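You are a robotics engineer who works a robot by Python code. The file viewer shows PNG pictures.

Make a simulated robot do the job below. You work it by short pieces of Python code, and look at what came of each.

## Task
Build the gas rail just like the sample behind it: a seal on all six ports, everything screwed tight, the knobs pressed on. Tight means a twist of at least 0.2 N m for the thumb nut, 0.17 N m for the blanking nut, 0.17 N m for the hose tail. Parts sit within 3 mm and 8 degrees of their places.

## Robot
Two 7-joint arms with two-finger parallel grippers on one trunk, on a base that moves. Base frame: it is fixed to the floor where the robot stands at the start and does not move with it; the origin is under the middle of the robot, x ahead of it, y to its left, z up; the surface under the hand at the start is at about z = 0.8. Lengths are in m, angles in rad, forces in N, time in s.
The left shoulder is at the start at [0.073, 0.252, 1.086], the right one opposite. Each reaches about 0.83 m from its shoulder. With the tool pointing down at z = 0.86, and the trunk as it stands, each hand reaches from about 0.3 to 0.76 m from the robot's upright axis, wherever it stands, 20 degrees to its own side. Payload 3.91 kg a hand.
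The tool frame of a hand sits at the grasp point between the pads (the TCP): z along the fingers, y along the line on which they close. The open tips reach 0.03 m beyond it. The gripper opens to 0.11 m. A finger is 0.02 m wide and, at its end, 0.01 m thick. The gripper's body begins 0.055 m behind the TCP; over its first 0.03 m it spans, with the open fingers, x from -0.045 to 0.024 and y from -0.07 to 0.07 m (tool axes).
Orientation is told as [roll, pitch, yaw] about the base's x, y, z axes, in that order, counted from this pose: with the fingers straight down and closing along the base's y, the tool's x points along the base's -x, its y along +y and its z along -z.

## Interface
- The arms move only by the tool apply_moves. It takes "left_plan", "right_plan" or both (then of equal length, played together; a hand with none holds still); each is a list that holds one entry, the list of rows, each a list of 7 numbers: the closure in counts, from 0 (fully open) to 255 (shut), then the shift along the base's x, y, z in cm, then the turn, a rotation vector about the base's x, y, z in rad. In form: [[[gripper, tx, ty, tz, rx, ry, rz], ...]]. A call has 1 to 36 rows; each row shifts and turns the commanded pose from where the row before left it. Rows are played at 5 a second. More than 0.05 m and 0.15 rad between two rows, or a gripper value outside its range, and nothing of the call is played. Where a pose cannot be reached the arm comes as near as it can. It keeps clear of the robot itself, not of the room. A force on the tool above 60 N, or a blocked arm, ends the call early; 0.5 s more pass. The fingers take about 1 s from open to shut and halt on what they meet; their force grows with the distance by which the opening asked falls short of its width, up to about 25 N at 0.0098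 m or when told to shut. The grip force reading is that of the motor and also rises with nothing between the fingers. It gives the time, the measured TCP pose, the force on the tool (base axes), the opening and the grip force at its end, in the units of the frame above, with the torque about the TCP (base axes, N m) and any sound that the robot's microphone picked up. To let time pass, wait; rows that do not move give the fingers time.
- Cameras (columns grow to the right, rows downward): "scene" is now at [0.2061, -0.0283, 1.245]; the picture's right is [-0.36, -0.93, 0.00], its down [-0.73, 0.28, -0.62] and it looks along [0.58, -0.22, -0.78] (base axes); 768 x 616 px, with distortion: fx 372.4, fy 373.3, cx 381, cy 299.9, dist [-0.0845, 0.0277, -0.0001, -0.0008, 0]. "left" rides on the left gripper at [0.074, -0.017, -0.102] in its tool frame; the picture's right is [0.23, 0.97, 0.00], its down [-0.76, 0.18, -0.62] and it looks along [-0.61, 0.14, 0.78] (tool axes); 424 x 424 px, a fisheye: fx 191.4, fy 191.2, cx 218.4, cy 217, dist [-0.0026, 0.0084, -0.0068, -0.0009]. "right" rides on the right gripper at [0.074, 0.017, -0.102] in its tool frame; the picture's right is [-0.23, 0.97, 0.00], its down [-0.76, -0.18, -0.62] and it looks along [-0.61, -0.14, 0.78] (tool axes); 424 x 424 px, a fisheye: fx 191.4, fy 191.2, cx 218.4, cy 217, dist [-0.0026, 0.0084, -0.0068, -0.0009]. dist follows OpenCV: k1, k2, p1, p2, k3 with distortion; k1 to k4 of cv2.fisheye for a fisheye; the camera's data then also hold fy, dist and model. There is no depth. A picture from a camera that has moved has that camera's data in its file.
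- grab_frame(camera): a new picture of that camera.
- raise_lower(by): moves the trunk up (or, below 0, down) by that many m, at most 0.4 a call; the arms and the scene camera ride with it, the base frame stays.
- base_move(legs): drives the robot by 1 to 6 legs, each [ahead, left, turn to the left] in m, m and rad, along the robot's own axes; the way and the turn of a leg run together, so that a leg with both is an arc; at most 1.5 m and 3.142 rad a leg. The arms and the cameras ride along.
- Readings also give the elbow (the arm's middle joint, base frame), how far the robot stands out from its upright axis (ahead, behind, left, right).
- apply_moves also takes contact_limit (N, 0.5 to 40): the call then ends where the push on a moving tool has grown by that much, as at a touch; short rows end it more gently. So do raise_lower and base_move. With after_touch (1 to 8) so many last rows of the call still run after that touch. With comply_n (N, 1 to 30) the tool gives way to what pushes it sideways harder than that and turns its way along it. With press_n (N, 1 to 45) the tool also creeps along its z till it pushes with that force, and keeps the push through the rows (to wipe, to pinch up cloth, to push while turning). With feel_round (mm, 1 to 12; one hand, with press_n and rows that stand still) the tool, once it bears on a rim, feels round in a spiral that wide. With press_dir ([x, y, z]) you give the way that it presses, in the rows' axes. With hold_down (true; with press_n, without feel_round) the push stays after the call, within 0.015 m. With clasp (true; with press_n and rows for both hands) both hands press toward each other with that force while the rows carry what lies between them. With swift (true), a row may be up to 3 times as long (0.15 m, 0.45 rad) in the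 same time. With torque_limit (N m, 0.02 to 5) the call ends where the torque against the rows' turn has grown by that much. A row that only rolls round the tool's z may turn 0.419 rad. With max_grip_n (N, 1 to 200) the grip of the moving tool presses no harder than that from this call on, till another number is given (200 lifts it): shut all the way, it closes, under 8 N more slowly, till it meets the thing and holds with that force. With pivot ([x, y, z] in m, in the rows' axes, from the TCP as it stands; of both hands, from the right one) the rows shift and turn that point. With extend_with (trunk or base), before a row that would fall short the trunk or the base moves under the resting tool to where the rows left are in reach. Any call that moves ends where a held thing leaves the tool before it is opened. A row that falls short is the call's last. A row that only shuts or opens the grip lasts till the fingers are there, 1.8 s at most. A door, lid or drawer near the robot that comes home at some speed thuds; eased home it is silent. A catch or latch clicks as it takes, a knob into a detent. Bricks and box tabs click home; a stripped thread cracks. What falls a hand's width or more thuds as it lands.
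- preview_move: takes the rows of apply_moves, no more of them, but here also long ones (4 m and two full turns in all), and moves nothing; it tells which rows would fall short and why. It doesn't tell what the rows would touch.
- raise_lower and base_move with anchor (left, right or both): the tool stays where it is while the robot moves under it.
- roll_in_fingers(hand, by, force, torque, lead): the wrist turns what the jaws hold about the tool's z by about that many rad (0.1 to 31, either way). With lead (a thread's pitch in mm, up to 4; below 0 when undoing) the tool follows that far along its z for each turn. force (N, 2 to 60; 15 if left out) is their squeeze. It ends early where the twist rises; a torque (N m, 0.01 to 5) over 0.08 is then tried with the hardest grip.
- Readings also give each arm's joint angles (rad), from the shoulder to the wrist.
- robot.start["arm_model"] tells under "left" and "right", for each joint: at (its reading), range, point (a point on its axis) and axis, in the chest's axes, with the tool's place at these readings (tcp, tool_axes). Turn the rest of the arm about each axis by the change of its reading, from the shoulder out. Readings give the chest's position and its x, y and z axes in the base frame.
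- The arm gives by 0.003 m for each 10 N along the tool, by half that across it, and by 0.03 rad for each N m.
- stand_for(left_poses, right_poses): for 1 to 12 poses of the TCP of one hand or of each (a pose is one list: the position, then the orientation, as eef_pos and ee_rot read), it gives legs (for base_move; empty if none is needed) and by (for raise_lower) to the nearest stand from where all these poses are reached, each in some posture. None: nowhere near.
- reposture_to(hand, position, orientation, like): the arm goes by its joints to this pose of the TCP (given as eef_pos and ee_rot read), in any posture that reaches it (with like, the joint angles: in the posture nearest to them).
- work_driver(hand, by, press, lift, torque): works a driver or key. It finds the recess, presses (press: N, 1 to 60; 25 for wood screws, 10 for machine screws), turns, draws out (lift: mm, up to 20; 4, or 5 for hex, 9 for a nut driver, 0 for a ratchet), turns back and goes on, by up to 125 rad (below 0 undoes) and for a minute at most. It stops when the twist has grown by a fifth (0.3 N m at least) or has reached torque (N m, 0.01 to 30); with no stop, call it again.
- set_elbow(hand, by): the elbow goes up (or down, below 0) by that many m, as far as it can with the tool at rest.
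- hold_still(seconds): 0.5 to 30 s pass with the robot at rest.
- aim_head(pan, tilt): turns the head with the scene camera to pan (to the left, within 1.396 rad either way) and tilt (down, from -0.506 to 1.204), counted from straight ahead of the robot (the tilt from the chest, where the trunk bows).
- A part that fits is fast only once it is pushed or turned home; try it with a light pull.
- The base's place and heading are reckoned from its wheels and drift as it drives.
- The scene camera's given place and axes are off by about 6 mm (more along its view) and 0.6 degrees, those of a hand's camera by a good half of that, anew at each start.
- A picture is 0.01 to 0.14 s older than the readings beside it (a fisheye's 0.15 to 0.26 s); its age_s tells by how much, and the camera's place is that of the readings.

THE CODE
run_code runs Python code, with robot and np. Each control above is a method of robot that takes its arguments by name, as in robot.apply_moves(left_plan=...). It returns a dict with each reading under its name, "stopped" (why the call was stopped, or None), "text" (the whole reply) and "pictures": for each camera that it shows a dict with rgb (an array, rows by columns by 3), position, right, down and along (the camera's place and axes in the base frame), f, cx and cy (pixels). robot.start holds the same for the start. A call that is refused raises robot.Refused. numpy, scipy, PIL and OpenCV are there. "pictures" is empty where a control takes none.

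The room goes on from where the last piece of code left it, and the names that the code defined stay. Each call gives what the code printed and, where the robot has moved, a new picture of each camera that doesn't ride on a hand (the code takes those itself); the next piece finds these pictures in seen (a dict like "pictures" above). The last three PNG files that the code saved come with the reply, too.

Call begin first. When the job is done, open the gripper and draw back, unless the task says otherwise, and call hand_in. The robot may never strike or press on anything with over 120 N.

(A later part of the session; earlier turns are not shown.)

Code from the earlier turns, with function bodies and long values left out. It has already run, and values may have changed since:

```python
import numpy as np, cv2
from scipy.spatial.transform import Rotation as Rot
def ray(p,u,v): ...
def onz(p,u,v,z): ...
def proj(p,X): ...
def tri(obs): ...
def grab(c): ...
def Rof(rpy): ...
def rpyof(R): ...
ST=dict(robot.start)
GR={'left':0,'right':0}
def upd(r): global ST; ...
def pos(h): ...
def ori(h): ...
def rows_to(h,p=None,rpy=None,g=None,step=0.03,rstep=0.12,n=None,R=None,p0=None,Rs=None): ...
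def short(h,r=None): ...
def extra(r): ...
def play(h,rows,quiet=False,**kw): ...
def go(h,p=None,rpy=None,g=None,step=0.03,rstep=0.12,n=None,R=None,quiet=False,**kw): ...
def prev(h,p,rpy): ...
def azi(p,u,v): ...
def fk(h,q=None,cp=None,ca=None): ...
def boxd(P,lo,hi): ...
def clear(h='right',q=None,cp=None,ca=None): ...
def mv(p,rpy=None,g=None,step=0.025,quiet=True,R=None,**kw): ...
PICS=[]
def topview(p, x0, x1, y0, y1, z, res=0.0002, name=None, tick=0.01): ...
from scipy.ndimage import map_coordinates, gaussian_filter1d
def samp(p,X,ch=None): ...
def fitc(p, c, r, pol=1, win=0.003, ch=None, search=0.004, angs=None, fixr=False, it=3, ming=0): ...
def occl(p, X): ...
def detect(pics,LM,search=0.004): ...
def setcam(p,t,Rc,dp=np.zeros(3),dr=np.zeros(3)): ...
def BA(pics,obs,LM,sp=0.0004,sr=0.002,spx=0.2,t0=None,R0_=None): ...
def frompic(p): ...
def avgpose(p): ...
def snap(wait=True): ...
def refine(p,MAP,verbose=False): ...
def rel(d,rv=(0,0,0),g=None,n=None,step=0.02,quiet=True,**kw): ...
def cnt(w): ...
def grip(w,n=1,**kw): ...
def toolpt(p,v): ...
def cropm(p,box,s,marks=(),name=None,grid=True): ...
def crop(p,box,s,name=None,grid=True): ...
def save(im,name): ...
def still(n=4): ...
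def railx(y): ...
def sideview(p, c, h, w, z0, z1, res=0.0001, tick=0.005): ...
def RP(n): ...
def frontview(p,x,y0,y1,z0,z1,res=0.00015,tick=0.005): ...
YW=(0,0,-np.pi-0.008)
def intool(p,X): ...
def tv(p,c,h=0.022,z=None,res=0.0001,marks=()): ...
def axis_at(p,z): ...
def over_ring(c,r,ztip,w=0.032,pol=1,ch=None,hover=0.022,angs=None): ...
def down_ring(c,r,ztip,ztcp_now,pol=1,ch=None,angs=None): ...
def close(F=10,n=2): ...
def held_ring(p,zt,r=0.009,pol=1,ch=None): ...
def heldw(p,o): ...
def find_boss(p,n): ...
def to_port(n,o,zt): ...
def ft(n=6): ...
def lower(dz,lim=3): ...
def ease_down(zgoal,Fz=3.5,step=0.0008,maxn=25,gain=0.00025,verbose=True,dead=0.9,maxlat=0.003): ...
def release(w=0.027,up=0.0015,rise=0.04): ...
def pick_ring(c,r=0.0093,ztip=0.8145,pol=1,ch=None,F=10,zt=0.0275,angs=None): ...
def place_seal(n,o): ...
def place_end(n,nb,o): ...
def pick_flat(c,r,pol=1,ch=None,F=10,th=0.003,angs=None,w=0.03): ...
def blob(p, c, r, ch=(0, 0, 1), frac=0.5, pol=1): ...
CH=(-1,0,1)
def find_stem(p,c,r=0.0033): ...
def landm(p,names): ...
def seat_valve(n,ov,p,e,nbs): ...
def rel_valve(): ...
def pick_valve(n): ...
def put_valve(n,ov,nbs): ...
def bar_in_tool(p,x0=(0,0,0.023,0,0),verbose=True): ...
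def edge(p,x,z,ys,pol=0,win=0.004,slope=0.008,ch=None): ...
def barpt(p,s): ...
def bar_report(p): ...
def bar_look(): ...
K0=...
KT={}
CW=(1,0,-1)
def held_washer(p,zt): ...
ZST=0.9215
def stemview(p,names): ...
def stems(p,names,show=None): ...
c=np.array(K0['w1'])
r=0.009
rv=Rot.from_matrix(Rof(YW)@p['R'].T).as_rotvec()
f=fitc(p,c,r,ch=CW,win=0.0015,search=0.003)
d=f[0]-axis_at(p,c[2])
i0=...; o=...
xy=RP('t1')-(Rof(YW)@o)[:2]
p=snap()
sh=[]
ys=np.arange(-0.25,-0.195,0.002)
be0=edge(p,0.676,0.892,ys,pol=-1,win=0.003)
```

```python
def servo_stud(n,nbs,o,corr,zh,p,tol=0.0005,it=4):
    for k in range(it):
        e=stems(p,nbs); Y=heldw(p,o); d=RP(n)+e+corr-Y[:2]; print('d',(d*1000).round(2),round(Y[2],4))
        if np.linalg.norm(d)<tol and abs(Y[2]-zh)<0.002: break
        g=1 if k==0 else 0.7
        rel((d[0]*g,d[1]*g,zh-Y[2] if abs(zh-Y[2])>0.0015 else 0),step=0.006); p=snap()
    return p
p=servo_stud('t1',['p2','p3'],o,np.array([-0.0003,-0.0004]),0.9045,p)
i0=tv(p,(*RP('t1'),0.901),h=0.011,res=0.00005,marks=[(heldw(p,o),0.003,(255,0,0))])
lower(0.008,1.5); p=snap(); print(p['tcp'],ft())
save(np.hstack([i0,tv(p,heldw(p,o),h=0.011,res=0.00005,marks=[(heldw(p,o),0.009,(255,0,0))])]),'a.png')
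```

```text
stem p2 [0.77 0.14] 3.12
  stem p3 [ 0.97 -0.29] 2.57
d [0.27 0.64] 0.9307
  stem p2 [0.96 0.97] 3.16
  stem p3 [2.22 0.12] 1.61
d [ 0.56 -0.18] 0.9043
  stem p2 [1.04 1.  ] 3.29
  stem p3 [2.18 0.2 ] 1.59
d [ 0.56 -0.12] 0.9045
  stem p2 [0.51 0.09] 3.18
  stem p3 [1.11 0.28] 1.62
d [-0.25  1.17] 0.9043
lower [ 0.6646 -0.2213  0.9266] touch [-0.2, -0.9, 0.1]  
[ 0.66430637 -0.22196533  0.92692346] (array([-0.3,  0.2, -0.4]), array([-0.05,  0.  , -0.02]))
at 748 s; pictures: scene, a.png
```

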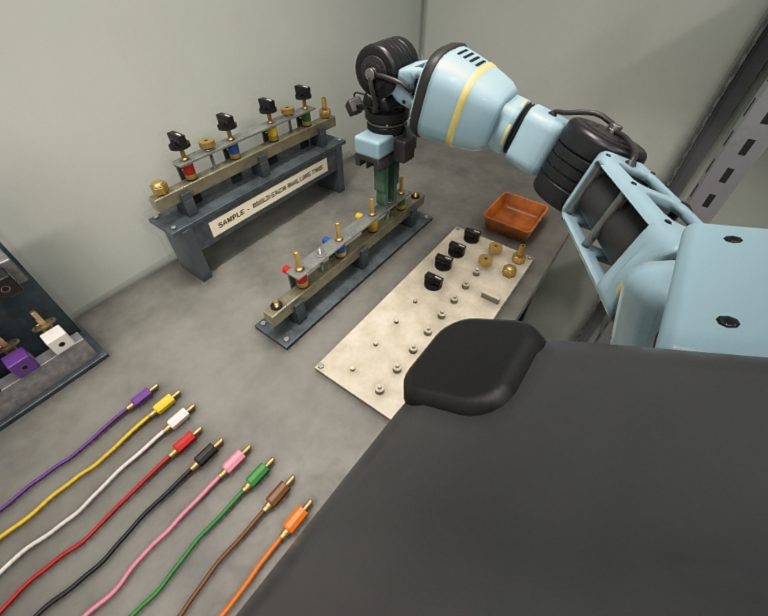

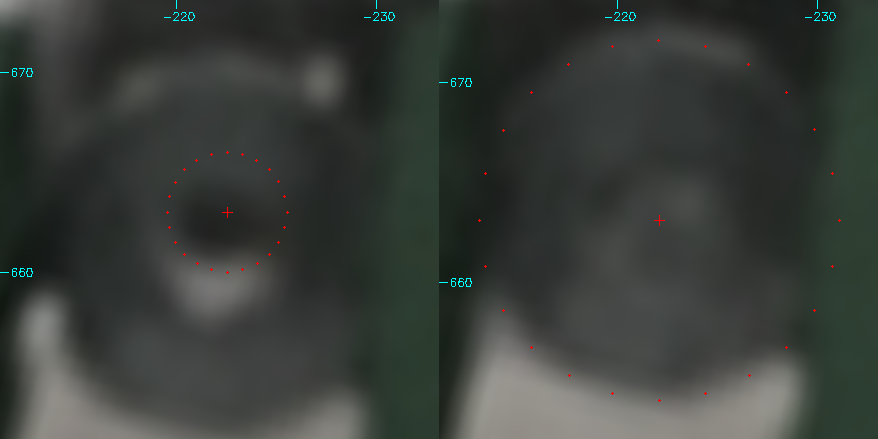

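```python
ok=ease_down(0.918,Fz=2.5,step=0.0006); p=snap(False); print(ok,p['tcp'])
i0=tv(p,(*RP('t1'),0.897),h=0.022)
if ok and p['tcp'][2]<0.9238:
    release(0.028,rise=0.04); p=snap(); i0=np.hstack([i0,tv(p,(*RP('t1'),0.893),marks=[(RP('t1'),0.009,(255,0,0))])])
save(i0,'a.png')
```

```text
[ 0.6646 -0.2213  0.9267] [ 0.1 -0.1  0. ] [0.01, 0.0, -0.02]
  [ 0.664  -0.2205  0.9263] [-1.1 -0.9  0.6] [-0.01, 0.01, 0.02]
  [ 0.6653 -0.2225  0.9255] [ 0.  -1.3 -0.2] [0.0, 0.01, 0.01]
  [ 0.6653 -0.2225  0.9255] [ 0.3 -1.6  0.7] [0.0, -0.02, 0.01]
  [ 0.6643 -0.2217  0.9249] [-0.6  0.5  0.1] [-0.02, 0.04, 0.0]
  [ 0.6643 -0.2218  0.925 ] [ 0.1 -0.2  0. ] [0.01, 0.02, 0.01]
  [ 0.665  -0.2219  0.9224] [-0.5 -0.1 -1.1] [-0.03, 0.01, 0.03]
  [ 0.6636 -0.2219  0.9227] [-0.6  0.3  0.5] [0.03, 0.03, -0.01]
  [ 0.6636 -0.2219  0.9228] [ 0.6 -0.5 -0.2] [-0.02, -0.05, -0.02]
  [ 0.665  -0.2203  0.921 ] [ 0.2  0.  -1.1] [0.02, 0.01, 0.03]
  [ 0.6648 -0.2204  0.9208] [0.4 0.1 0.8] [0.06, 0.04, 0.02]
  [ 0.6649 -0.2203  0.9208] [-0.4  0.4  1.7] [0.05, 0.0, -0.01]
  [ 0.6649 -0.2203  0.9208] [0.3 0.1 2.1] [0.03, 0.03, -0.01]
  [ 0.6647 -0.2202  0.9207] [ 0.5 -0.2  5.4] [0.05, 0.01, 0.04]
True [ 0.66462064 -0.22036983  0.92078473]
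at 766 s; pictures: scene, a.png
```

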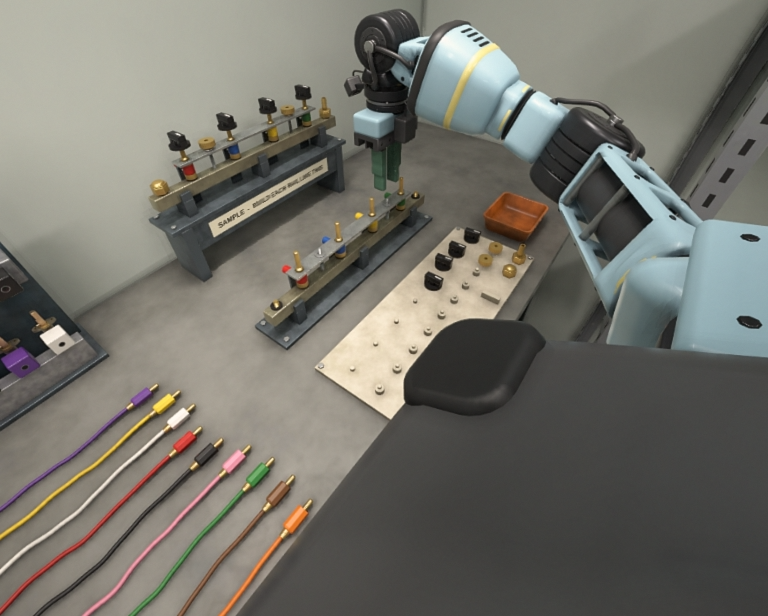

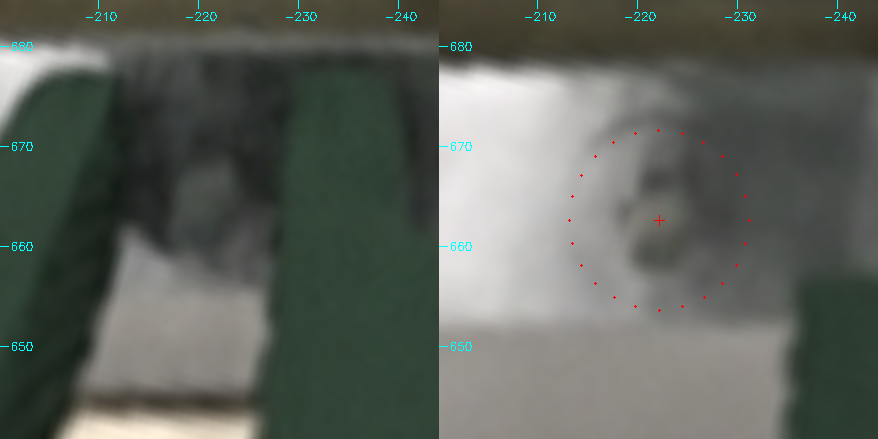

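```python
rel((0,0,0.015)); ims=[]
for n in('t1','t0'):
    mv((RP(n)[0]+0.045,RP(n)[1]+0.01,0.975),YW,g=0); mv((RP(n)[0]+0.05,RP(n)[1]+0.01,0.93),YW); p=snap()
    u,v=proj(p,np.array([*RP(n),0.893]))[0].astype(int); ims.append(crop(p,(u-70,v-35,u+70,v+35),8,grid=False)); rel((0,0,0.045))
save(np.vstack(ims),'a.png')
```

```text
at 775 s; pictures: scene, a.png
```

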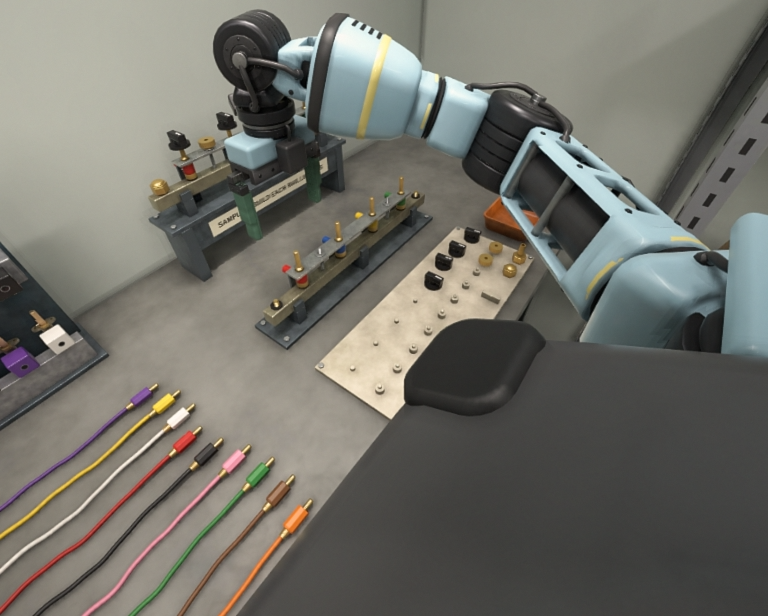

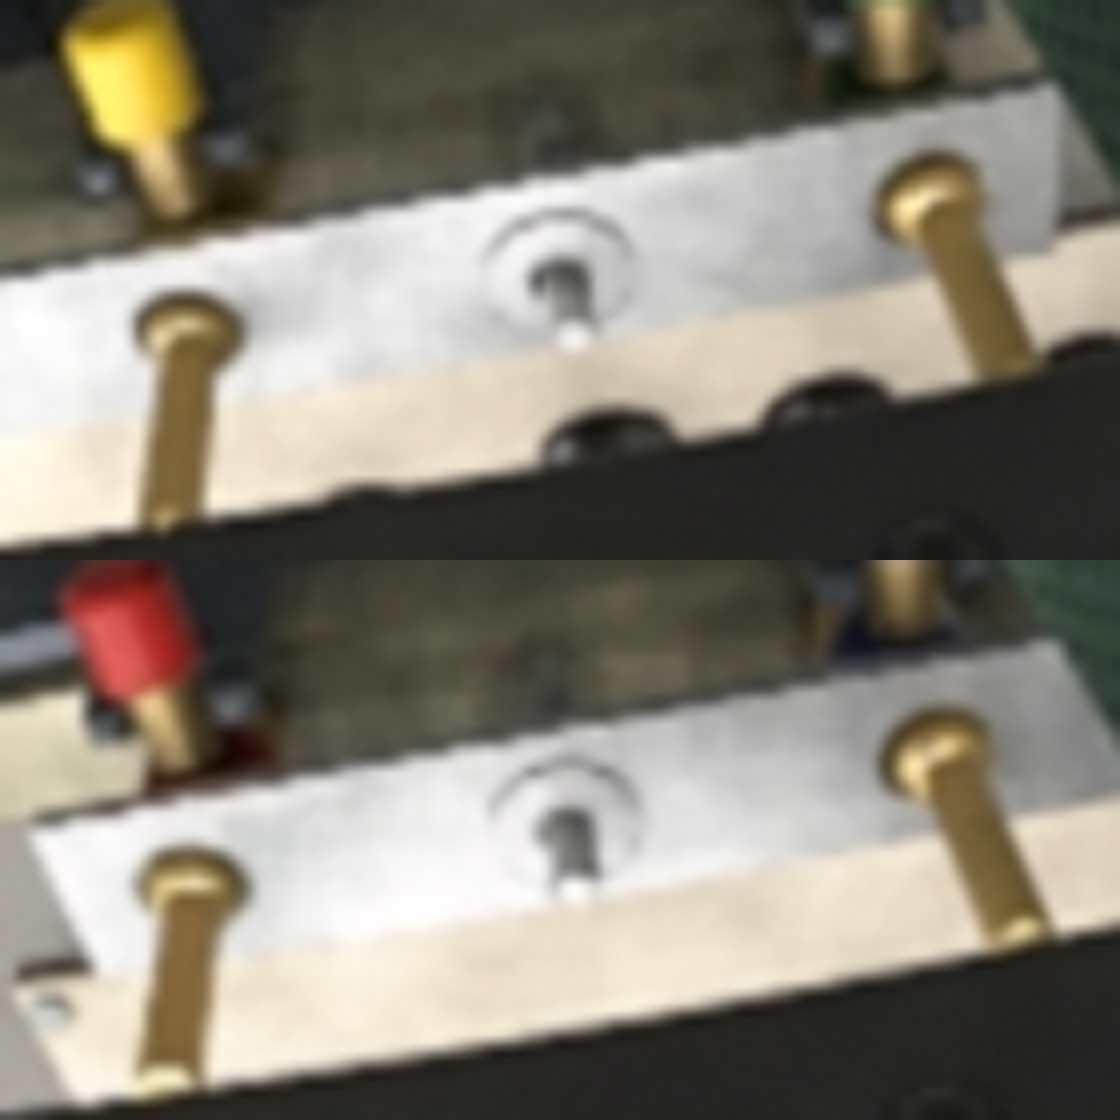

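```python
ZN=0.821
def nut_hole(p,c): return fitc(p,c,0.003,pol=1,win=0.0012,search=0.003)
def nut_rim(p,c):
    return fitc(p,c,0.013,pol=1,ch=CH,win=0.0015,search=0.002,angs=np.radians(np.arange(125,236,5)),fixr=True)
mv((0.56,-0.2,0.975),YW,g=cnt(0.034))
c=np.array([0.4731,-0.2703,ZN])
mv((c[0],c[1],0.94),YW); mv((c[0],c[1],0.868),YW); p=snap(); f=nut_hole(p,c); d=f[0]-axis_at(p,ZN); print((d*1000).round(2),f[1:])
i0=tv(p,c,marks=[(f[0],f[1],(255,0,0)),(f[0],0.013,(255,0,0)),(axis_at(p,ZN),0,(0,255,0))])
print(tri([(KT['n0'],*proj(KT['n0'],nut_hole(KT['n0'],c)[0])[0]),(KT['n1'],*proj(KT['n1'],nut_hole(KT['n1'],c)[0])[0]),(p,*proj(p,f[0])[0])]))
save(np.hstack([i0,sideview(PICS[0+1],(0.4731,-0.2703),0,0.022,0.80,0.8439)[:439]]) if False else i0,'a.png')
```

```text
[ 0.46 -0.88  0.  ] (np.float64(0.0029132477619594), 0.1394404212033512, np.float64(0.5416666666666666))
(array([ 0.47307485, -0.27093788,  0.81952003]), [0.24, 0.21, 0.44])
at 783 s; pictures: scene, a.png
```

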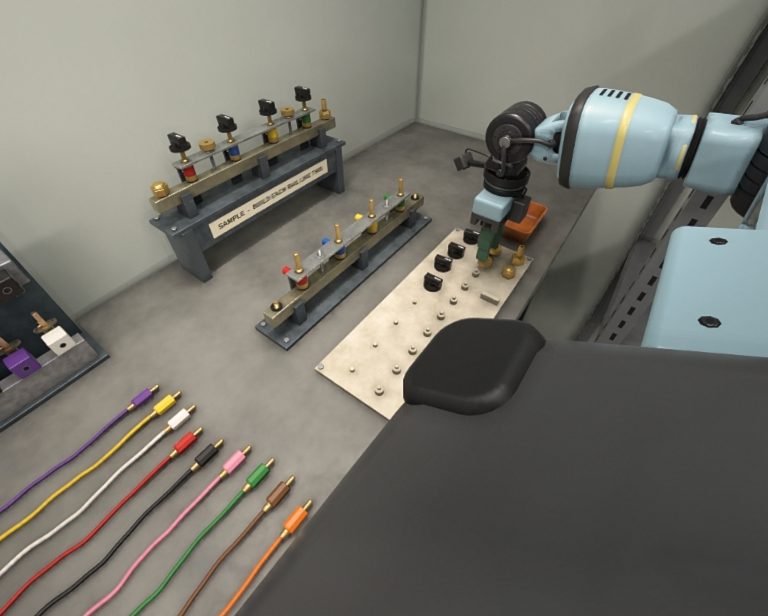

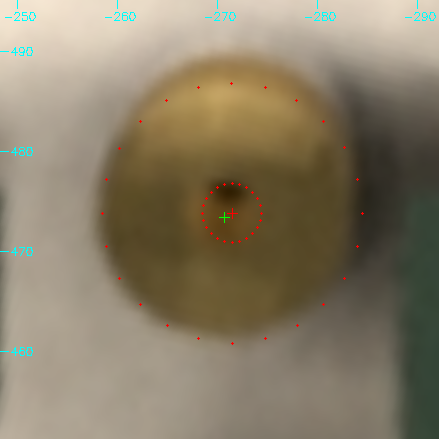

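```python
def nut_sil(p,c,r=0.0135,angs=None):
    a=np.radians(np.r_[np.arange(-55,56,5),np.arange(125,236,5)]) if angs is None else angs
    return fitc(p,c,r,pol=1,ch=(-0.3,0,1),win=0.0015,search=0.002,angs=a)
def pick_nut(c,first=False):
    c=np.array([c[0],c[1],0.8155])
    if not first: mv((c[0],c[1],0.95),YW,g=cnt(0.034)); mv((c[0],c[1],0.868),YW)
    p=snap(); f=nut_sil(p,c); d=f[0]-axis_at(p,c[2]); dm=c-axis_at(p,c[2]); print((d*1000).round(2),(dm*1000).round(2),f[1:]); assert np.linalg.norm(d)<0.004
    rel((d[0],d[1],0.855-p['tcp'][2]),rv=Rot.from_matrix(Rof(YW)@p['R'].T).as_rotvec()); p=snap()
    f=nut_sil(p,c); d=f[0]-axis_at(p,c[2]); print((d*1000).round(2),f[1:]); rel((d[0]*.7,d[1]*.7,0)); lower(p['tcp'][2]-0.841,2.5)
    for k in range(3):
        p=snap(); f=nut_sil(p,c); d=f[0]-axis_at(p,c[2]); print('low',(d*1000).round(2),f[1:],p['tcp'])
        if np.linalg.norm(d)<0.0005: break
        rel((d[0]*.7,d[1]*.7,0))
    i0=tv(p,c,marks=[(f[0],f[1],(255,0,0)),(axis_at(p,c[2]),0,(0,255,0))])
    close(20); zg=snap(False)['tcp'][2]; rel((0,0,0.015),step=0.003,contact_limit=6); rel((0,0,0.03))
    p=snap(); zt=zg-c[2]; f=nut_sil(p,toolpt(p,(0,0,zt))[0]); o=intool(p,f[0]); print('held',(o*1000).round(2),f[1:],p['w'])
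    return o,np.hstack([i0,tv(p,f[0],marks=[(f[0],f[1],(255,0,0)),(axis_at(p,f[0][2]),0,(0,255,0))])])
o,a=pick_nut((0.4731,-0.2705),True); save(a,'a.png')
```

```text
[-0.47  0.24  0.  ] [-0.38  0.07  0.  ] (np.float64(0.014510117138457712), 0.2204576264797593, np.float64(0.7608695652173914))
[0.57 0.35 0.  ] (np.float64(0.014762536473829926), 0.211608233895995, np.float64(0.7391304347826086))
lower [ 0.4723 -0.2721  0.8407] free [0.2, -0.8, 0.2]  
low [-2.25  1.91  0.  ] (np.float64(0.013035693987453459), 0.1492066878998666, np.float64(0.9130434782608695)) [ 0.47272637 -0.27192366  0.84036096]
low [-0.32  0.91  0.  ] (np.float64(0.013030126444301961), 0.18879134155395377, np.float64(0.8043478260869565)) [ 0.47261086 -0.2710635   0.84067084]
low [-1.15  0.21  0.  ] (np.float64(0.013150165787891983), 0.17163263733422163, np.float64(0.8695652173913043)) [ 0.47211455 -0.2704288   0.84183581]
closed right p=[0.4702, -0.2696, 0.8412] rpy=[0.0, 0.001, 3.133] F=[-0.3, -0.3, 0.3] M=[-0.02, 0.03, 0.04] w=0.0252 gf=19.2 right joints allow a turn about the tool's z of: [2.967, -2.967] | stops so far: 1
held [ 0.89 -0.49 25.31] (np.float64(0.013181916957019736), 0.17745067461896857, np.float64(0.5869565217391305)) 0.0252
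at 796 s; pictures: scene, a.png
```

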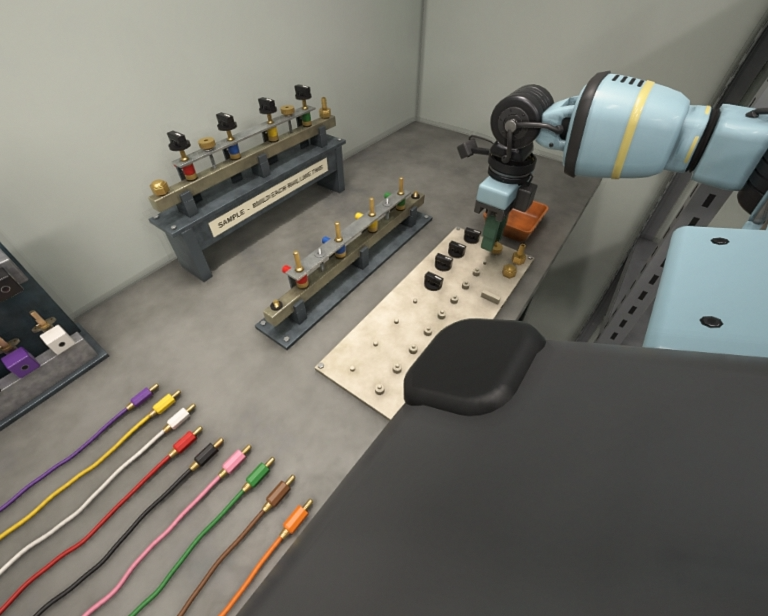

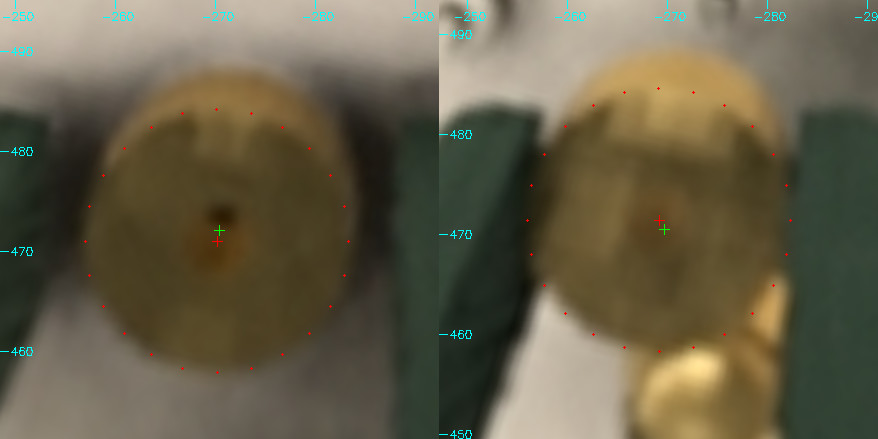

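```python
def nut_top(p,c):
    # far rim of the top face
    return fitc(p,c,0.013,pol=1,ch=(0,0.3,0.7),win=0.0012,search=0.003,angs=np.radians(np.arange(115,246,5)),fixr=True)
spot=np.array([0.51,-0.085]); zgrip=o[2]+0.8155
mv((*spot,0.90),YW); p=snap(); f=nut_top(p,toolpt(p,(0.003,0,zgrip-0.8205))[0]); ot=intool(p,f[0]); print(ot,f[2:])
i0=tv(p,f[0],marks=[(f[0],f[1],(255,0,0)),(axis_at(p,f[0][2]),0,(0,255,0))])
spot=np.array([0.503,-0.083])
mv((*spot,0.852),YW); lower(0.014,2.5); print(ft()); grip(0.034,3); rel((0,0,0.0005))
def center_nut(c,zgoal,it=4):
    for k in range(it):
        p=snap(); f=nut_top(p,c); c=f[0]; d=f[0]-axis_at(p,c[2]); print('nut',(d*1000).round(2),f[2:],p['tcp'].round(4))
        if np.linalg.norm(d)<0.0005: break
        g=1 if k==0 else .7; rel((d[0]*g,d[1]*g,0))
    return p,f
p,f=center_nut(np.array([spot[0]+0.003,spot[1],0.8205]),0.841)
save(np.hstack([i0,tv(p,f[0],marks=[(f[0],f[1],(255,0,0)),(axis_at(p,f[0][2]),0,(0,255,0))])]),'a.png')
```

```text
[4.25912605e-03 8.99373608e-05 2.03140348e-02] (0.1430665884733812, np.float64(0.8148148148148148))
lower [ 0.5027 -0.0833  0.8417] touch [-0.2, 0.2, -0.1]  
(array([-0.4,  0.1,  0.1]), array([ 0.  ,  0.02, -0.01]))
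nut [ 2.21 -1.24  0.  ] (0.26672663945035896, np.float64(0.5185185185185185)) [ 0.5027 -0.083   0.8411]
nut [ 1.5 -0.4  0. ] (0.2105628996383112, np.float64(0.4444444444444444)) [ 0.5038 -0.0843  0.8407]
nut [-1.05  0.25  0.  ] (0.21052485452258185, np.float64(0.5555555555555556)) [ 0.5047 -0.0844  0.8419]
nut [ 1.92 -0.7   0.  ] (0.2637189055068193, np.float64(0.4444444444444444)) [ 0.5031 -0.0839  0.84  ]
at 810 s; pictures: scene, a.png
```

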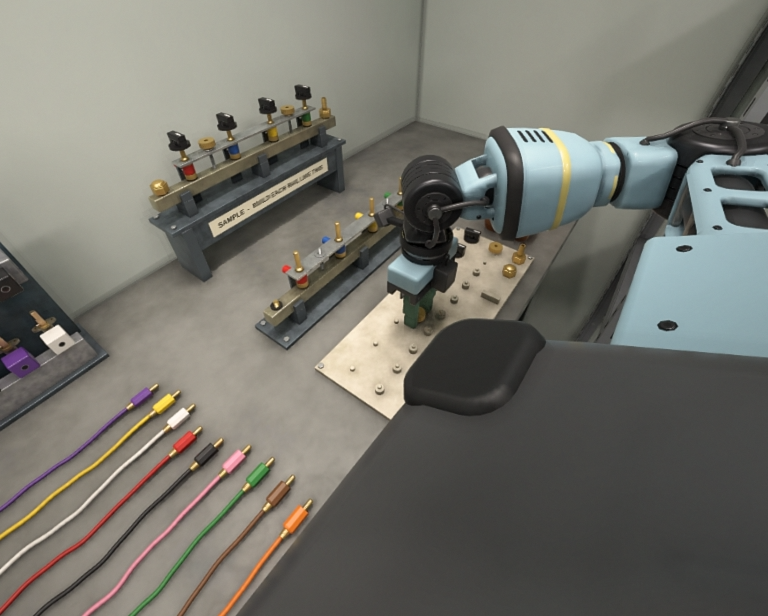

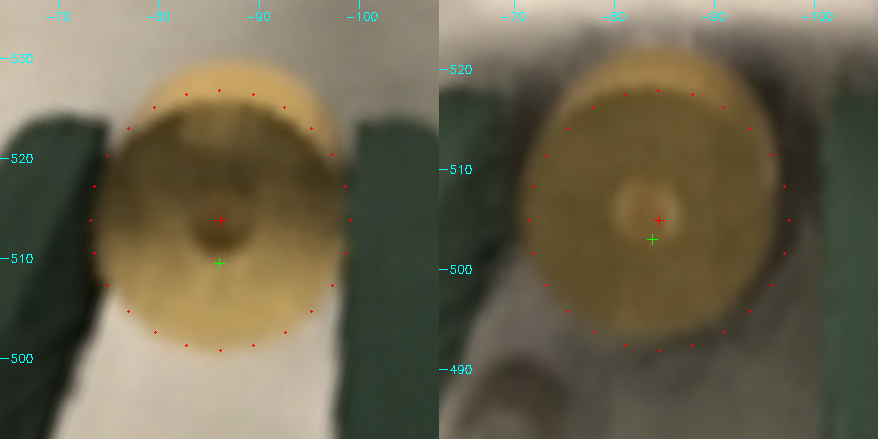

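```python
def samp(p,X,ch=None):
    uv=proj(p,X.reshape(-1,3)); im=p['rgb'].astype(float)
    if isinstance(ch,str): g=-200*(im[...,0]-im[...,2])/(im.sum(2)+25)
    else: g=im.mean(2) if ch is None else im@np.array(ch,float)
    return map_coordinates(g,[uv[:,1],uv[:,0]],order=3,mode='nearest').reshape(X.shape[:-1]),uv
def nut_top(p,c):
    return fitc(p,c,0.0128,pol=1,ch='brass',win=0.0015,search=0.003,angs=np.radians(np.arange(110,251,5)),fixr=True)
for q in PICS[-5:]:
    f=nut_top(q,toolpt(q,(0.002,0,0.0205))[0]); print((intool(q,f[0])*1000).round(2),f[2:])
p,f=center_nut(np.array([0.5057,-0.0832,0.8205]),0.841)
save(np.hstack([tv(p,f[0],marks=[(f[0],f[1],(255,0,0)),(axis_at(p,f[0][2]),0,(0,255,0))])]),'a.png')
```

```text
[ 4.16  0.19 20.5 ] (0.17500575721119388, np.float64(0.8275862068965517))
[ 3.36  0.77 20.49] (0.19315422699746632, np.float64(0.8275862068965517))
[ 1.90e+00 -1.00e-02  2.05e+01] (0.23425296928946215, np.float64(0.7931034482758621))
[ 0.34 -0.4  20.51] (0.1992208571355446, np.float64(0.9310344827586207))
[ 1.97  0.22 20.5 ] (0.22142718407607445, np.float64(0.7931034482758621))
nut [0.56 0.19 0.  ] (0.22502454138696484, np.float64(0.7586206896551724)) [ 0.5049 -0.0841  0.8408]
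nut [-0.65 -0.05  0.  ] (0.2404635938227567, np.float64(0.8275862068965517)) [ 0.5056 -0.0844  0.8415]
nut [-0.76 -0.18  0.  ] (0.1731863379968535, np.float64(0.8275862068965517)) [ 0.5055 -0.0844  0.8415]
nut [0.21 0.45 0.  ] (0.2282915291612344, np.float64(0.7586206896551724)) [ 0.5056 -0.0838  0.8408]
at 813 s; pictures: scene, a.png
```

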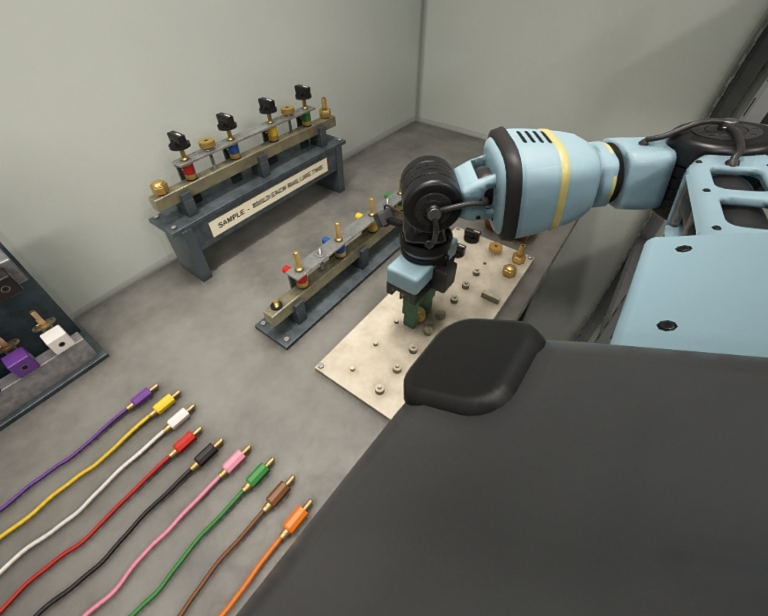

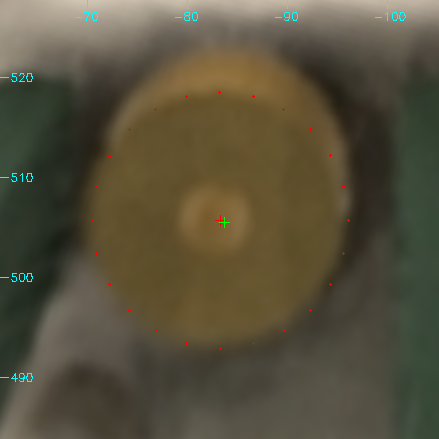

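```python
def lift_nut():
    close(20); zg=snap(False)['tcp'][2]; rel((0,0,0.012),step=0.003,contact_limit=6); rel((0,0,0.04))
    p=snap(); f=nut_top(p,toolpt(p,(0,0,zg-0.8205))[0]); ot=intool(p,f[0]); print('held',(ot*1000).round(2),f[2:],p['w'])
    return np.array([ot[0],ot[1]*0.5,zg-0.8075]),tv(p,f[0],marks=[(f[0],f[1],(255,0,0)),(axis_at(p,f[0][2]),0,(0,255,0))])
def stems(p,names,show=None):
    out=[]
    for n in names:
        c0=np.array([*RP(n),ZST]); d=c0[:2]-p['position'][:2]; a0=np.arctan2(d[1],d[0])
        f=fitc(p,c0,0.0035,pol=1,ch='brass',win=0.0012,search=0.0025,angs=a0+np.radians(np.arange(-100,101,8)),fixr=True)
        c,r=blob(p,c0,0.0052,ch=(1,0.3,-0.5),frac=0.55); print('  stem',n,'edge',((f[0]-c0)[:2]*1000).round(2),round(f[3],2),'blob',((c-c0)[:2]*1000).round(2),round(r*1000,2))
        e=(c-c0)[:2] if r>0.0026 else (f[0]-c0)[:2]
        out.append(e)
        if show is not None: show.append(tv(p,c0,h=0.011,res=0.00005,marks=[(c,0.0033,(255,0,0)),(f[0],0.0035,(0,255,0))]))
    return np.mean(out,0)
on,i0=lift_nut(); assert np.linalg.norm(on[:2])<0.0015
rel((0,0,0.98-pos('right')[2])); xy=RP('t0')-(Rof(YW)@on)[:2]; mv((*xy,0.98),YW); mv((*xy,0.95),YW,step=0.01); p=snap()
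p=servo_stud('t0',['p0','p1'],on,np.array([0.0002,-0.0003]),0.9045,p); sh=[]; stems(p,['p0','p1'],sh)
lower(0.008,2); print(ft()); p=snap(False); print('nut bottom',heldw(p,on))
save(np.hstack([i0]+sh),'a.png')
```

```text
closed right p=[0.506, -0.0835, 0.841] rpy=[-0.005, -0.003, 3.131] F=[0.2, 0.2, 0.1] M=[0.03, -0.02, 0.0] w=0.0252 gf=17.1 right joints allow a turn about the tool's z of: [2.269, -3.665] | stops so far: 1
held [1.080e+00 2.000e-02 2.037e+01] (0.16508808370748942, np.float64(0.896551724137931)) 0.0252
  stem p0 edge [ 1.09 -0.01] 0.38 blob [0.93 1.09] 3.23
  stem p1 edge [0.33 0.73] 0.92 blob [0.7  0.97] 2.87
d [3.01 0.53] 0.9164
  stem p0 edge [-0.06  1.35] 0.85 blob [0.33 1.13] 3.17
  stem p1 edge [-0.37 -0.56] 1.0 blob [ 0.21 -0.31] 2.84
d [-0.46 -0.01] 0.9048
  stem p0 edge [-0.06  1.35] 0.85 blob [0.33 1.13] 3.17
  stem p1 edge [-0.37 -0.56] 1.0 blob [ 0.21 -0.31] 2.84
lower [ 0.6641 -0.0423  0.9301] touch [-1.8, -0.6, -0.5]  
(array([-0.8, -1.4, -0.1]), array([0.01, 0.  , 0.01]))
nut bottom [ 0.66513553 -0.04249258  0.89633862]
at 828 s; pictures: scene, a.png
```

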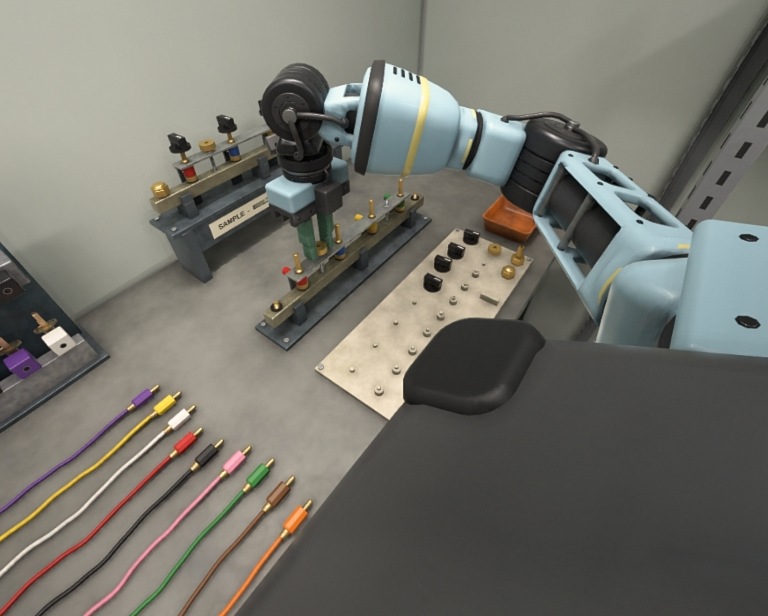

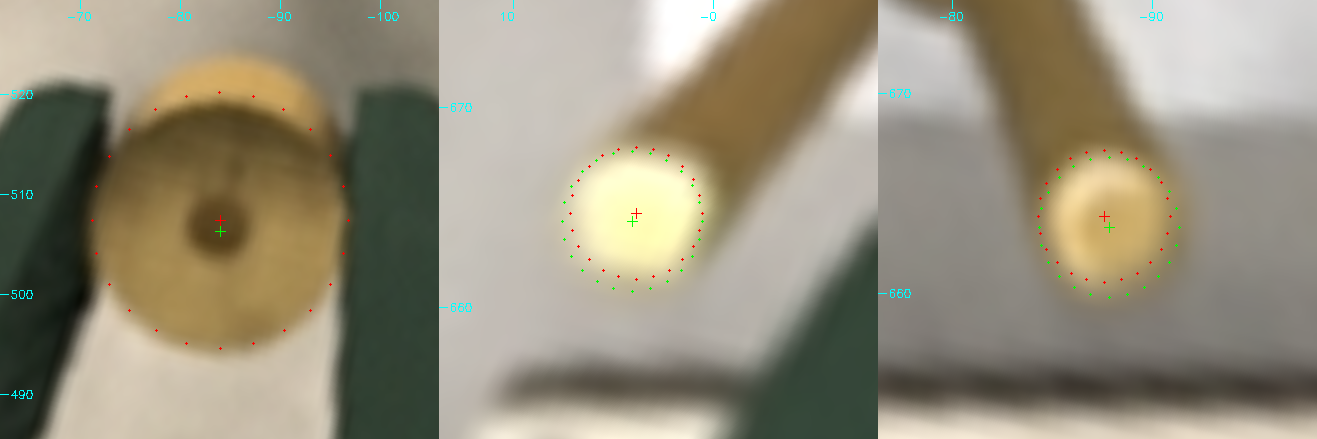

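```python
ok=ease_down(0.922,Fz=3,step=0.0006,maxn=8); print(ok)
def turn(a,da=0.14,press=None,tl=None,dz=0,**kw):
    n=int(np.ceil(abs(a)/da)); ax=ori('right')[:,2] if da>0.149 else np.array([0,0,-1.])
    rv=ax*a/n; args=dict(kw)
    if press: args['press_n']=press
    if tl: args['torque_limit']=tl
    r=upd(robot.apply_moves(right_plan=[[[GR['right'],0,0,dz*100/n,*map(float,rv)]]*n],**args))
    print(short('right'),'q7',ST['right_joint angles'][6],'::',extra(r)); return r
for k in range(3): 
    r=turn(0.7,press=4,tl=0.12)
    if r['stopped']: break
```

```text
[ 0.6641 -0.0423  0.9301] [ 0.  -0.9  0. ] [-0.03, -0.02, 0.06]
  [ 0.6642 -0.0423  0.9299] [-1.7 -1.8 -1.1] [-0.07, 0.05, 0.01]
  [ 0.6645 -0.0436  0.9285] [-2.9 -1.5  0. ] [-0.03, 0.08, 0.01]
  [ 0.6645 -0.0436  0.9285] [-0.3 -0.9  0. ] [-0.03, 0.03, 0.01]
  [ 0.6644 -0.0436  0.9285] [ 1.3 -2.2  1.7] [-0.06, -0.02, -0.02]
  [ 0.6644 -0.0436  0.9285] [ 0.4 -0.1  2.3] [-0.06, 0.02, 0.01]
  [ 0.6645 -0.0437  0.9285] [-1.7  1.9  2.3] [-0.03, 0.02, -0.02]
  [ 0.6644 -0.0436  0.9285] [ 0.6 -1.1  2. ] [0.0, -0.02, 0.02]
False
right p=[0.6644, -0.0434, 0.9283] rpy=[-0.003, 0.006, 2.436] F=[2.4, 0.6, 1.8] M=[0.0, 0.02, 0.02] w=0.0252 gf=17.6 q7 1.3 :: right joints allow a turn about the tool's z of: [1.745, -4.189] | stops so far: 1
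right p=[0.6645, -0.0434, 0.9281] rpy=[-0.007, -0.002, 1.734] F=[4.6, 1.5, 1.9] M=[0.03, 0.0, 0.05] w=0.0252 gf=17.9 q7 2.002 :: right joints allow a turn about the tool's z of: [1.047, -4.887] | stops so far: 1
right p=[0.6646, -0.042, 0.9282] rpy=[-0.005, 0.0, 1.032] F=[2.7, 1.6, 4.3] M=[0.07, -0.1, 0.03] w=0.0252 gf=17.8 q7 2.7 :: right joints allow a turn about the tool's z of: [0.349, -5.585] | stops so far: 1
at 841 s; pictures: scene
```

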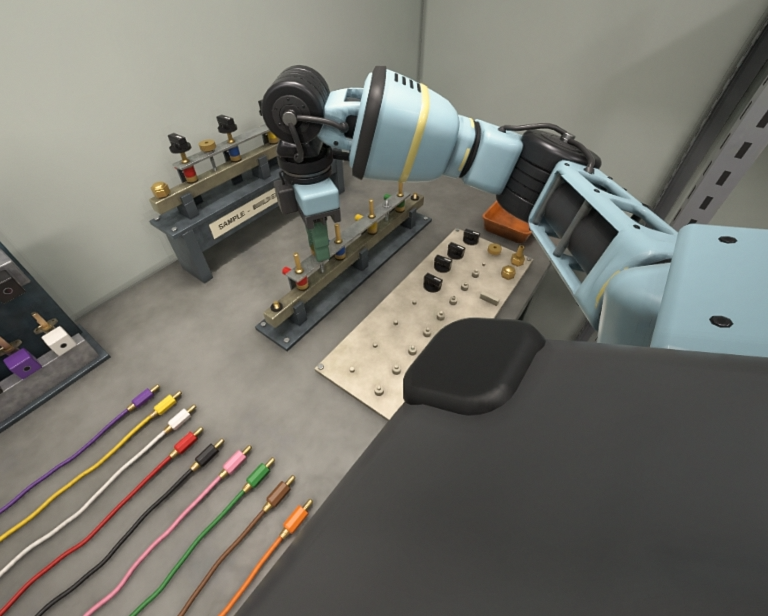

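```python
def relax(it=4,Fz=1.0):
    for k in range(it):
        F,M=ft(6); print('  F',F,M)
        e=F-np.array([0,0,Fz])
        if np.linalg.norm(e)<1.2: break
        rel(e*np.array([0.00015,0.00015,0.0003])*0.9)
relax()
grip(0.034,3); rel((0,0,0),rv=(0,0,2.1)); p,f=center_nut(np.array([*RP('t0'),0.908]),0,it=1); print(p['tcp'],f[0])
save(tv(p,f[0],marks=[(f[0],f[1],(255,0,0)),(axis_at(p,f[0][2]),0,(0,255,0))]),'a.png')
```

```text
F [2.  0.9 5. ] [ 0.   -0.11 -0.01]
  F [1.6 1.5 0.5] [-0.04 -0.11 -0.01]
  F [-1.5  0.5 -0.1] [-0.07 -0.1   0.01]
  F [-0.2  0.1 -0.5] [-0.05 -0.11 -0.02]
nut [1.65 0.19 0.  ] (0.29073537998871135, np.float64(0.7586206896551724)) [ 0.6638 -0.042   0.9268]
[ 0.66381243 -0.04196375  0.92678546] [ 0.66553682 -0.04174447  0.908     ]
at 853 s; pictures: scene, a.png
```

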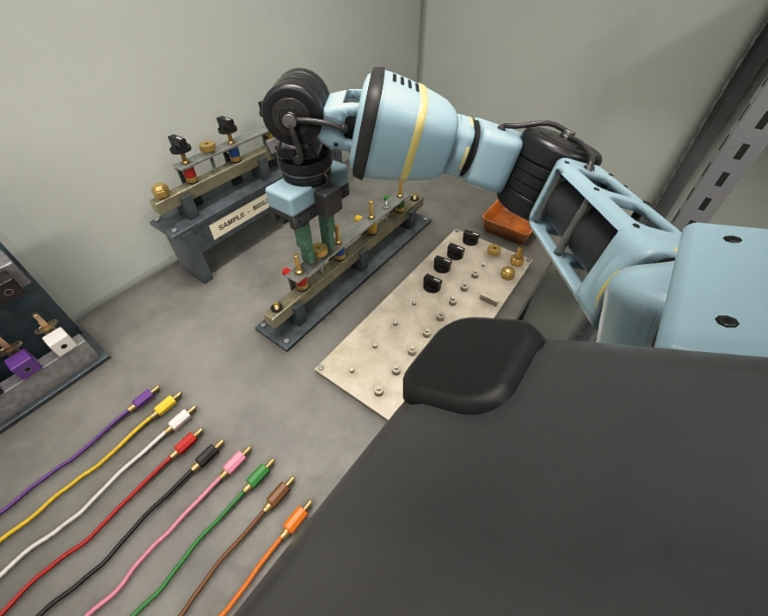

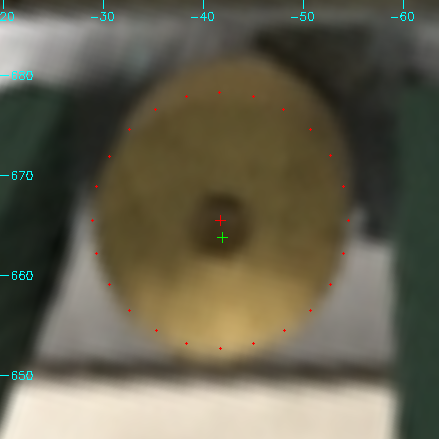

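```python
rel((0.0008,0.0002,0))
r=upd(robot.roll_in_fingers(hand='right',by=14,force=15,torque=0.08,lead=1.0)); print(r['text'])
```

```text
clock: 900.8
left_eef_pos: [0.5712, 0.6309, 1.1291]
left_ee_rot: [0.001, -0.001, -0.007]
left_force: [-0.4, 0.0, -0.5]
left_mean force: [0.08, -0.11, -0.01]
left_moment: [0.02, 0.05, -0.01]
left_grip_width: 0.1098
left_grip_force: 0.1
left_joint angles: [2.602, 0.995, -1.475, 1.894, -1.122, 1.957, -2.135]
left_elbow: [0.4013, 0.8549, 1.1905]
right_eef_pos: [0.6647, -0.0418, 0.9242]
right_ee_rot: [-0.006, 0.007, 1.691]
right_force: [0.5, 0.5, 0.5]
right_mean force: [0.07, 0.11, -0.04]
right_moment: [0.02, -0.02, 0.02]
right_grip_width: 0.0402
right_grip_force: 0.0
right_joint angles: [1.566, 0.927, -0.728, 1.686, -1.869, 1.983, 1.998]
right_elbow: [0.406, -0.1662, 0.9964]
trunk travel left (down, up): [-0.354, 0.16]
robot x, y, heading: [0.144, 0.344, -0.01]
stands out: [0.585, 0.305, 0.585, 0.586]
chest position: [0.1963, 0.3426, 1.0995]
chest axes: [[0.8615, -0.009, -0.5076], [0.0105, 0.9999, 0.0], [0.5076, -0.0053, 0.8616]]
head pan, tilt: [-0.949, 0.801]
stops so far: 1
fingers rolled: 13.998
strokes: 6
at 901 s; pictures: scene
```

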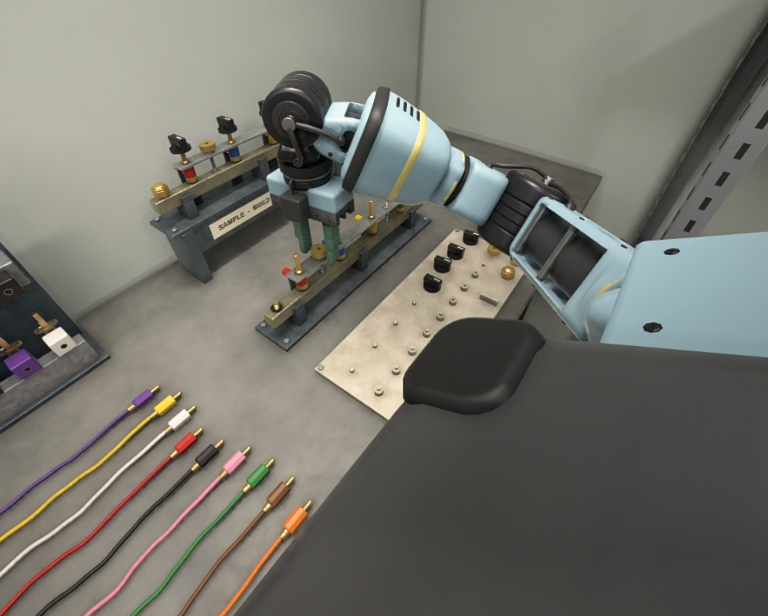

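```python
grip(0.036,2); rel((0,0,0.0015),rv=(0,0,np.pi-0.008-1.691)); p=snap(); f=nut_top(p,np.array([*RP('t0'),0.906])); print(f[0],p['tcp'])
sh=[]; e=stems(p,['p0','p1'],sh)
i0=tv(p,f[0],marks=[(f[0],f[1],(255,0,0)),(axis_at(p,f[0][2]),0,(0,255,0))])
close(20); print(ft())
for k in range(3): rel((0,0,0.0005)); print(pos('right'),ft())
rel((0,0,-0.0015)); print(ft())
save(i0,'a.png')
```

```text
[ 0.66469433 -0.04296044  0.906     ] [ 0.6636417  -0.04279786  0.92476725]
  stem p0 edge [-0.27  0.4 ] 0.65 blob [0.83 1.  ] 3.35
  stem p1 edge [-0.7  -0.01] 0.96 blob [ 0.87 -0.04] 2.64
closed right p=[0.664, -0.0421, 0.9246] rpy=[-0.004, 0.003, 3.135] F=[-1.2, 2.4, -0.3] M=[0.03, -0.01, 0.01] w=0.0247 gf=18.2 right joints allow a turn about the tool's z of: [2.443, -3.491] | stops so far: 1
(array([-2.3,  2.2,  0.2]), array([-0.05,  0.  , -0.02]))
[ 0.664  -0.0421  0.9246] (array([-1.3,  1.7, -0.1]), array([-0.02,  0.  ,  0.02]))
[ 0.664  -0.0421  0.9246] (array([-0.7,  0.6, -3. ]), array([-0.01, -0.03,  0.01]))
[ 0.664  -0.0421  0.9246] (array([-1.1,  1.1, -2.8]), array([-0.01,  0.04,  0.  ]))
(array([-1.2,  0.5, -0.8]), array([-0.05,  0.03, -0.02]))
at 915 s; pictures: scene, a.png
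```

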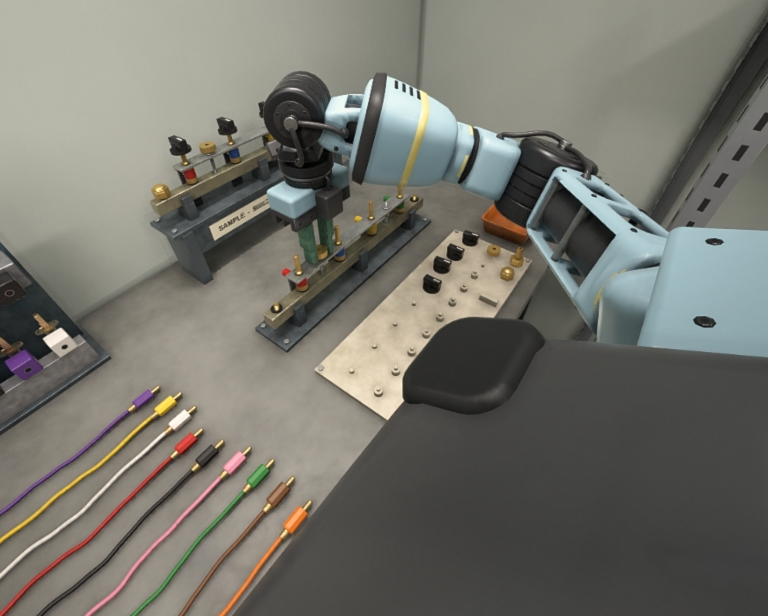

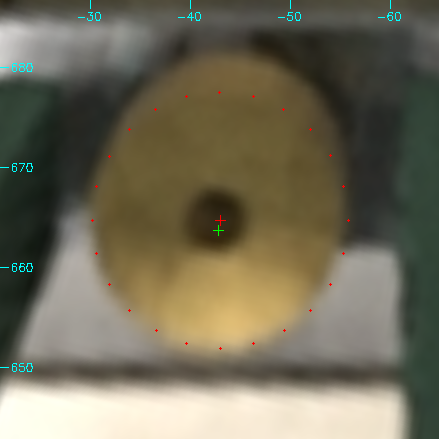

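```python
def turn(a,da=0.1,press=None,tl=None,dz=0,**kw):
    n=int(np.ceil(abs(a)/da)); rv=np.array([0,0,-1.])*a/n; args=dict(kw)
    if press: args['press_n']=press
    if tl: args['torque_limit']=tl
    r=upd(robot.apply_moves(right_plan=[[[GR['right'],0,0,dz*100/n,*map(float,rv)]]*n],**args))
    ex=' | '.join(l for l in extra(r).split(' | ') if not l.startswith(('right joints allow','stops so far')))
    print('turn',pos('right'),'yaw',ST['right_ee_rot'][2],'F',r['right_force'],'M',r['right_moment'],'w',r['right_grip_width'],'q7',ST['right_joint angles'][6],ex); return r
close(25)
for k in range(4):
    r=turn(0.5,tl=0.12,dz=-0.00008)
    if r['stopped']: break
print(ft())
```

```text
closed right p=[0.664, -0.0421, 0.9246] rpy=[-0.004, 0.003, 3.135] F=[-0.2, 0.0, 0.6] M=[0.01, -0.02, 0.01] w=0.0249 gf=24.5 right joints allow a turn about the tool's z of: [2.443, -3.491] | stops so far: 1
turn [ 0.6641 -0.0419  0.9245] yaw 2.63 F [0.0, 0.1, 0.0] M [0.02, -0.04, 0.03] w 0.0249 q7 1.096 
turn [ 0.6644 -0.0417  0.9247] yaw 2.128 F [-2.7, 2.2, -0.1] M [0.03, 0.02, 0.01] w 0.0248 q7 1.6 
turn [ 0.6646 -0.0416  0.9247] yaw 1.629 F [0.0, 1.3, 0.1] M [-0.03, -0.03, 0.03] w 0.0248 q7 2.098 
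turn [ 0.6648 -0.0416  0.9246] yaw 1.128 F [2.6, 2.4, -0.4] M [0.06, 0.01, 0.06] w 0.0248 q7 2.595 
(array([ 1.4,  1.7, -0.1]), array([ 0.06,  0.  , -0.04]))
at 923 s; pictures: scene
```

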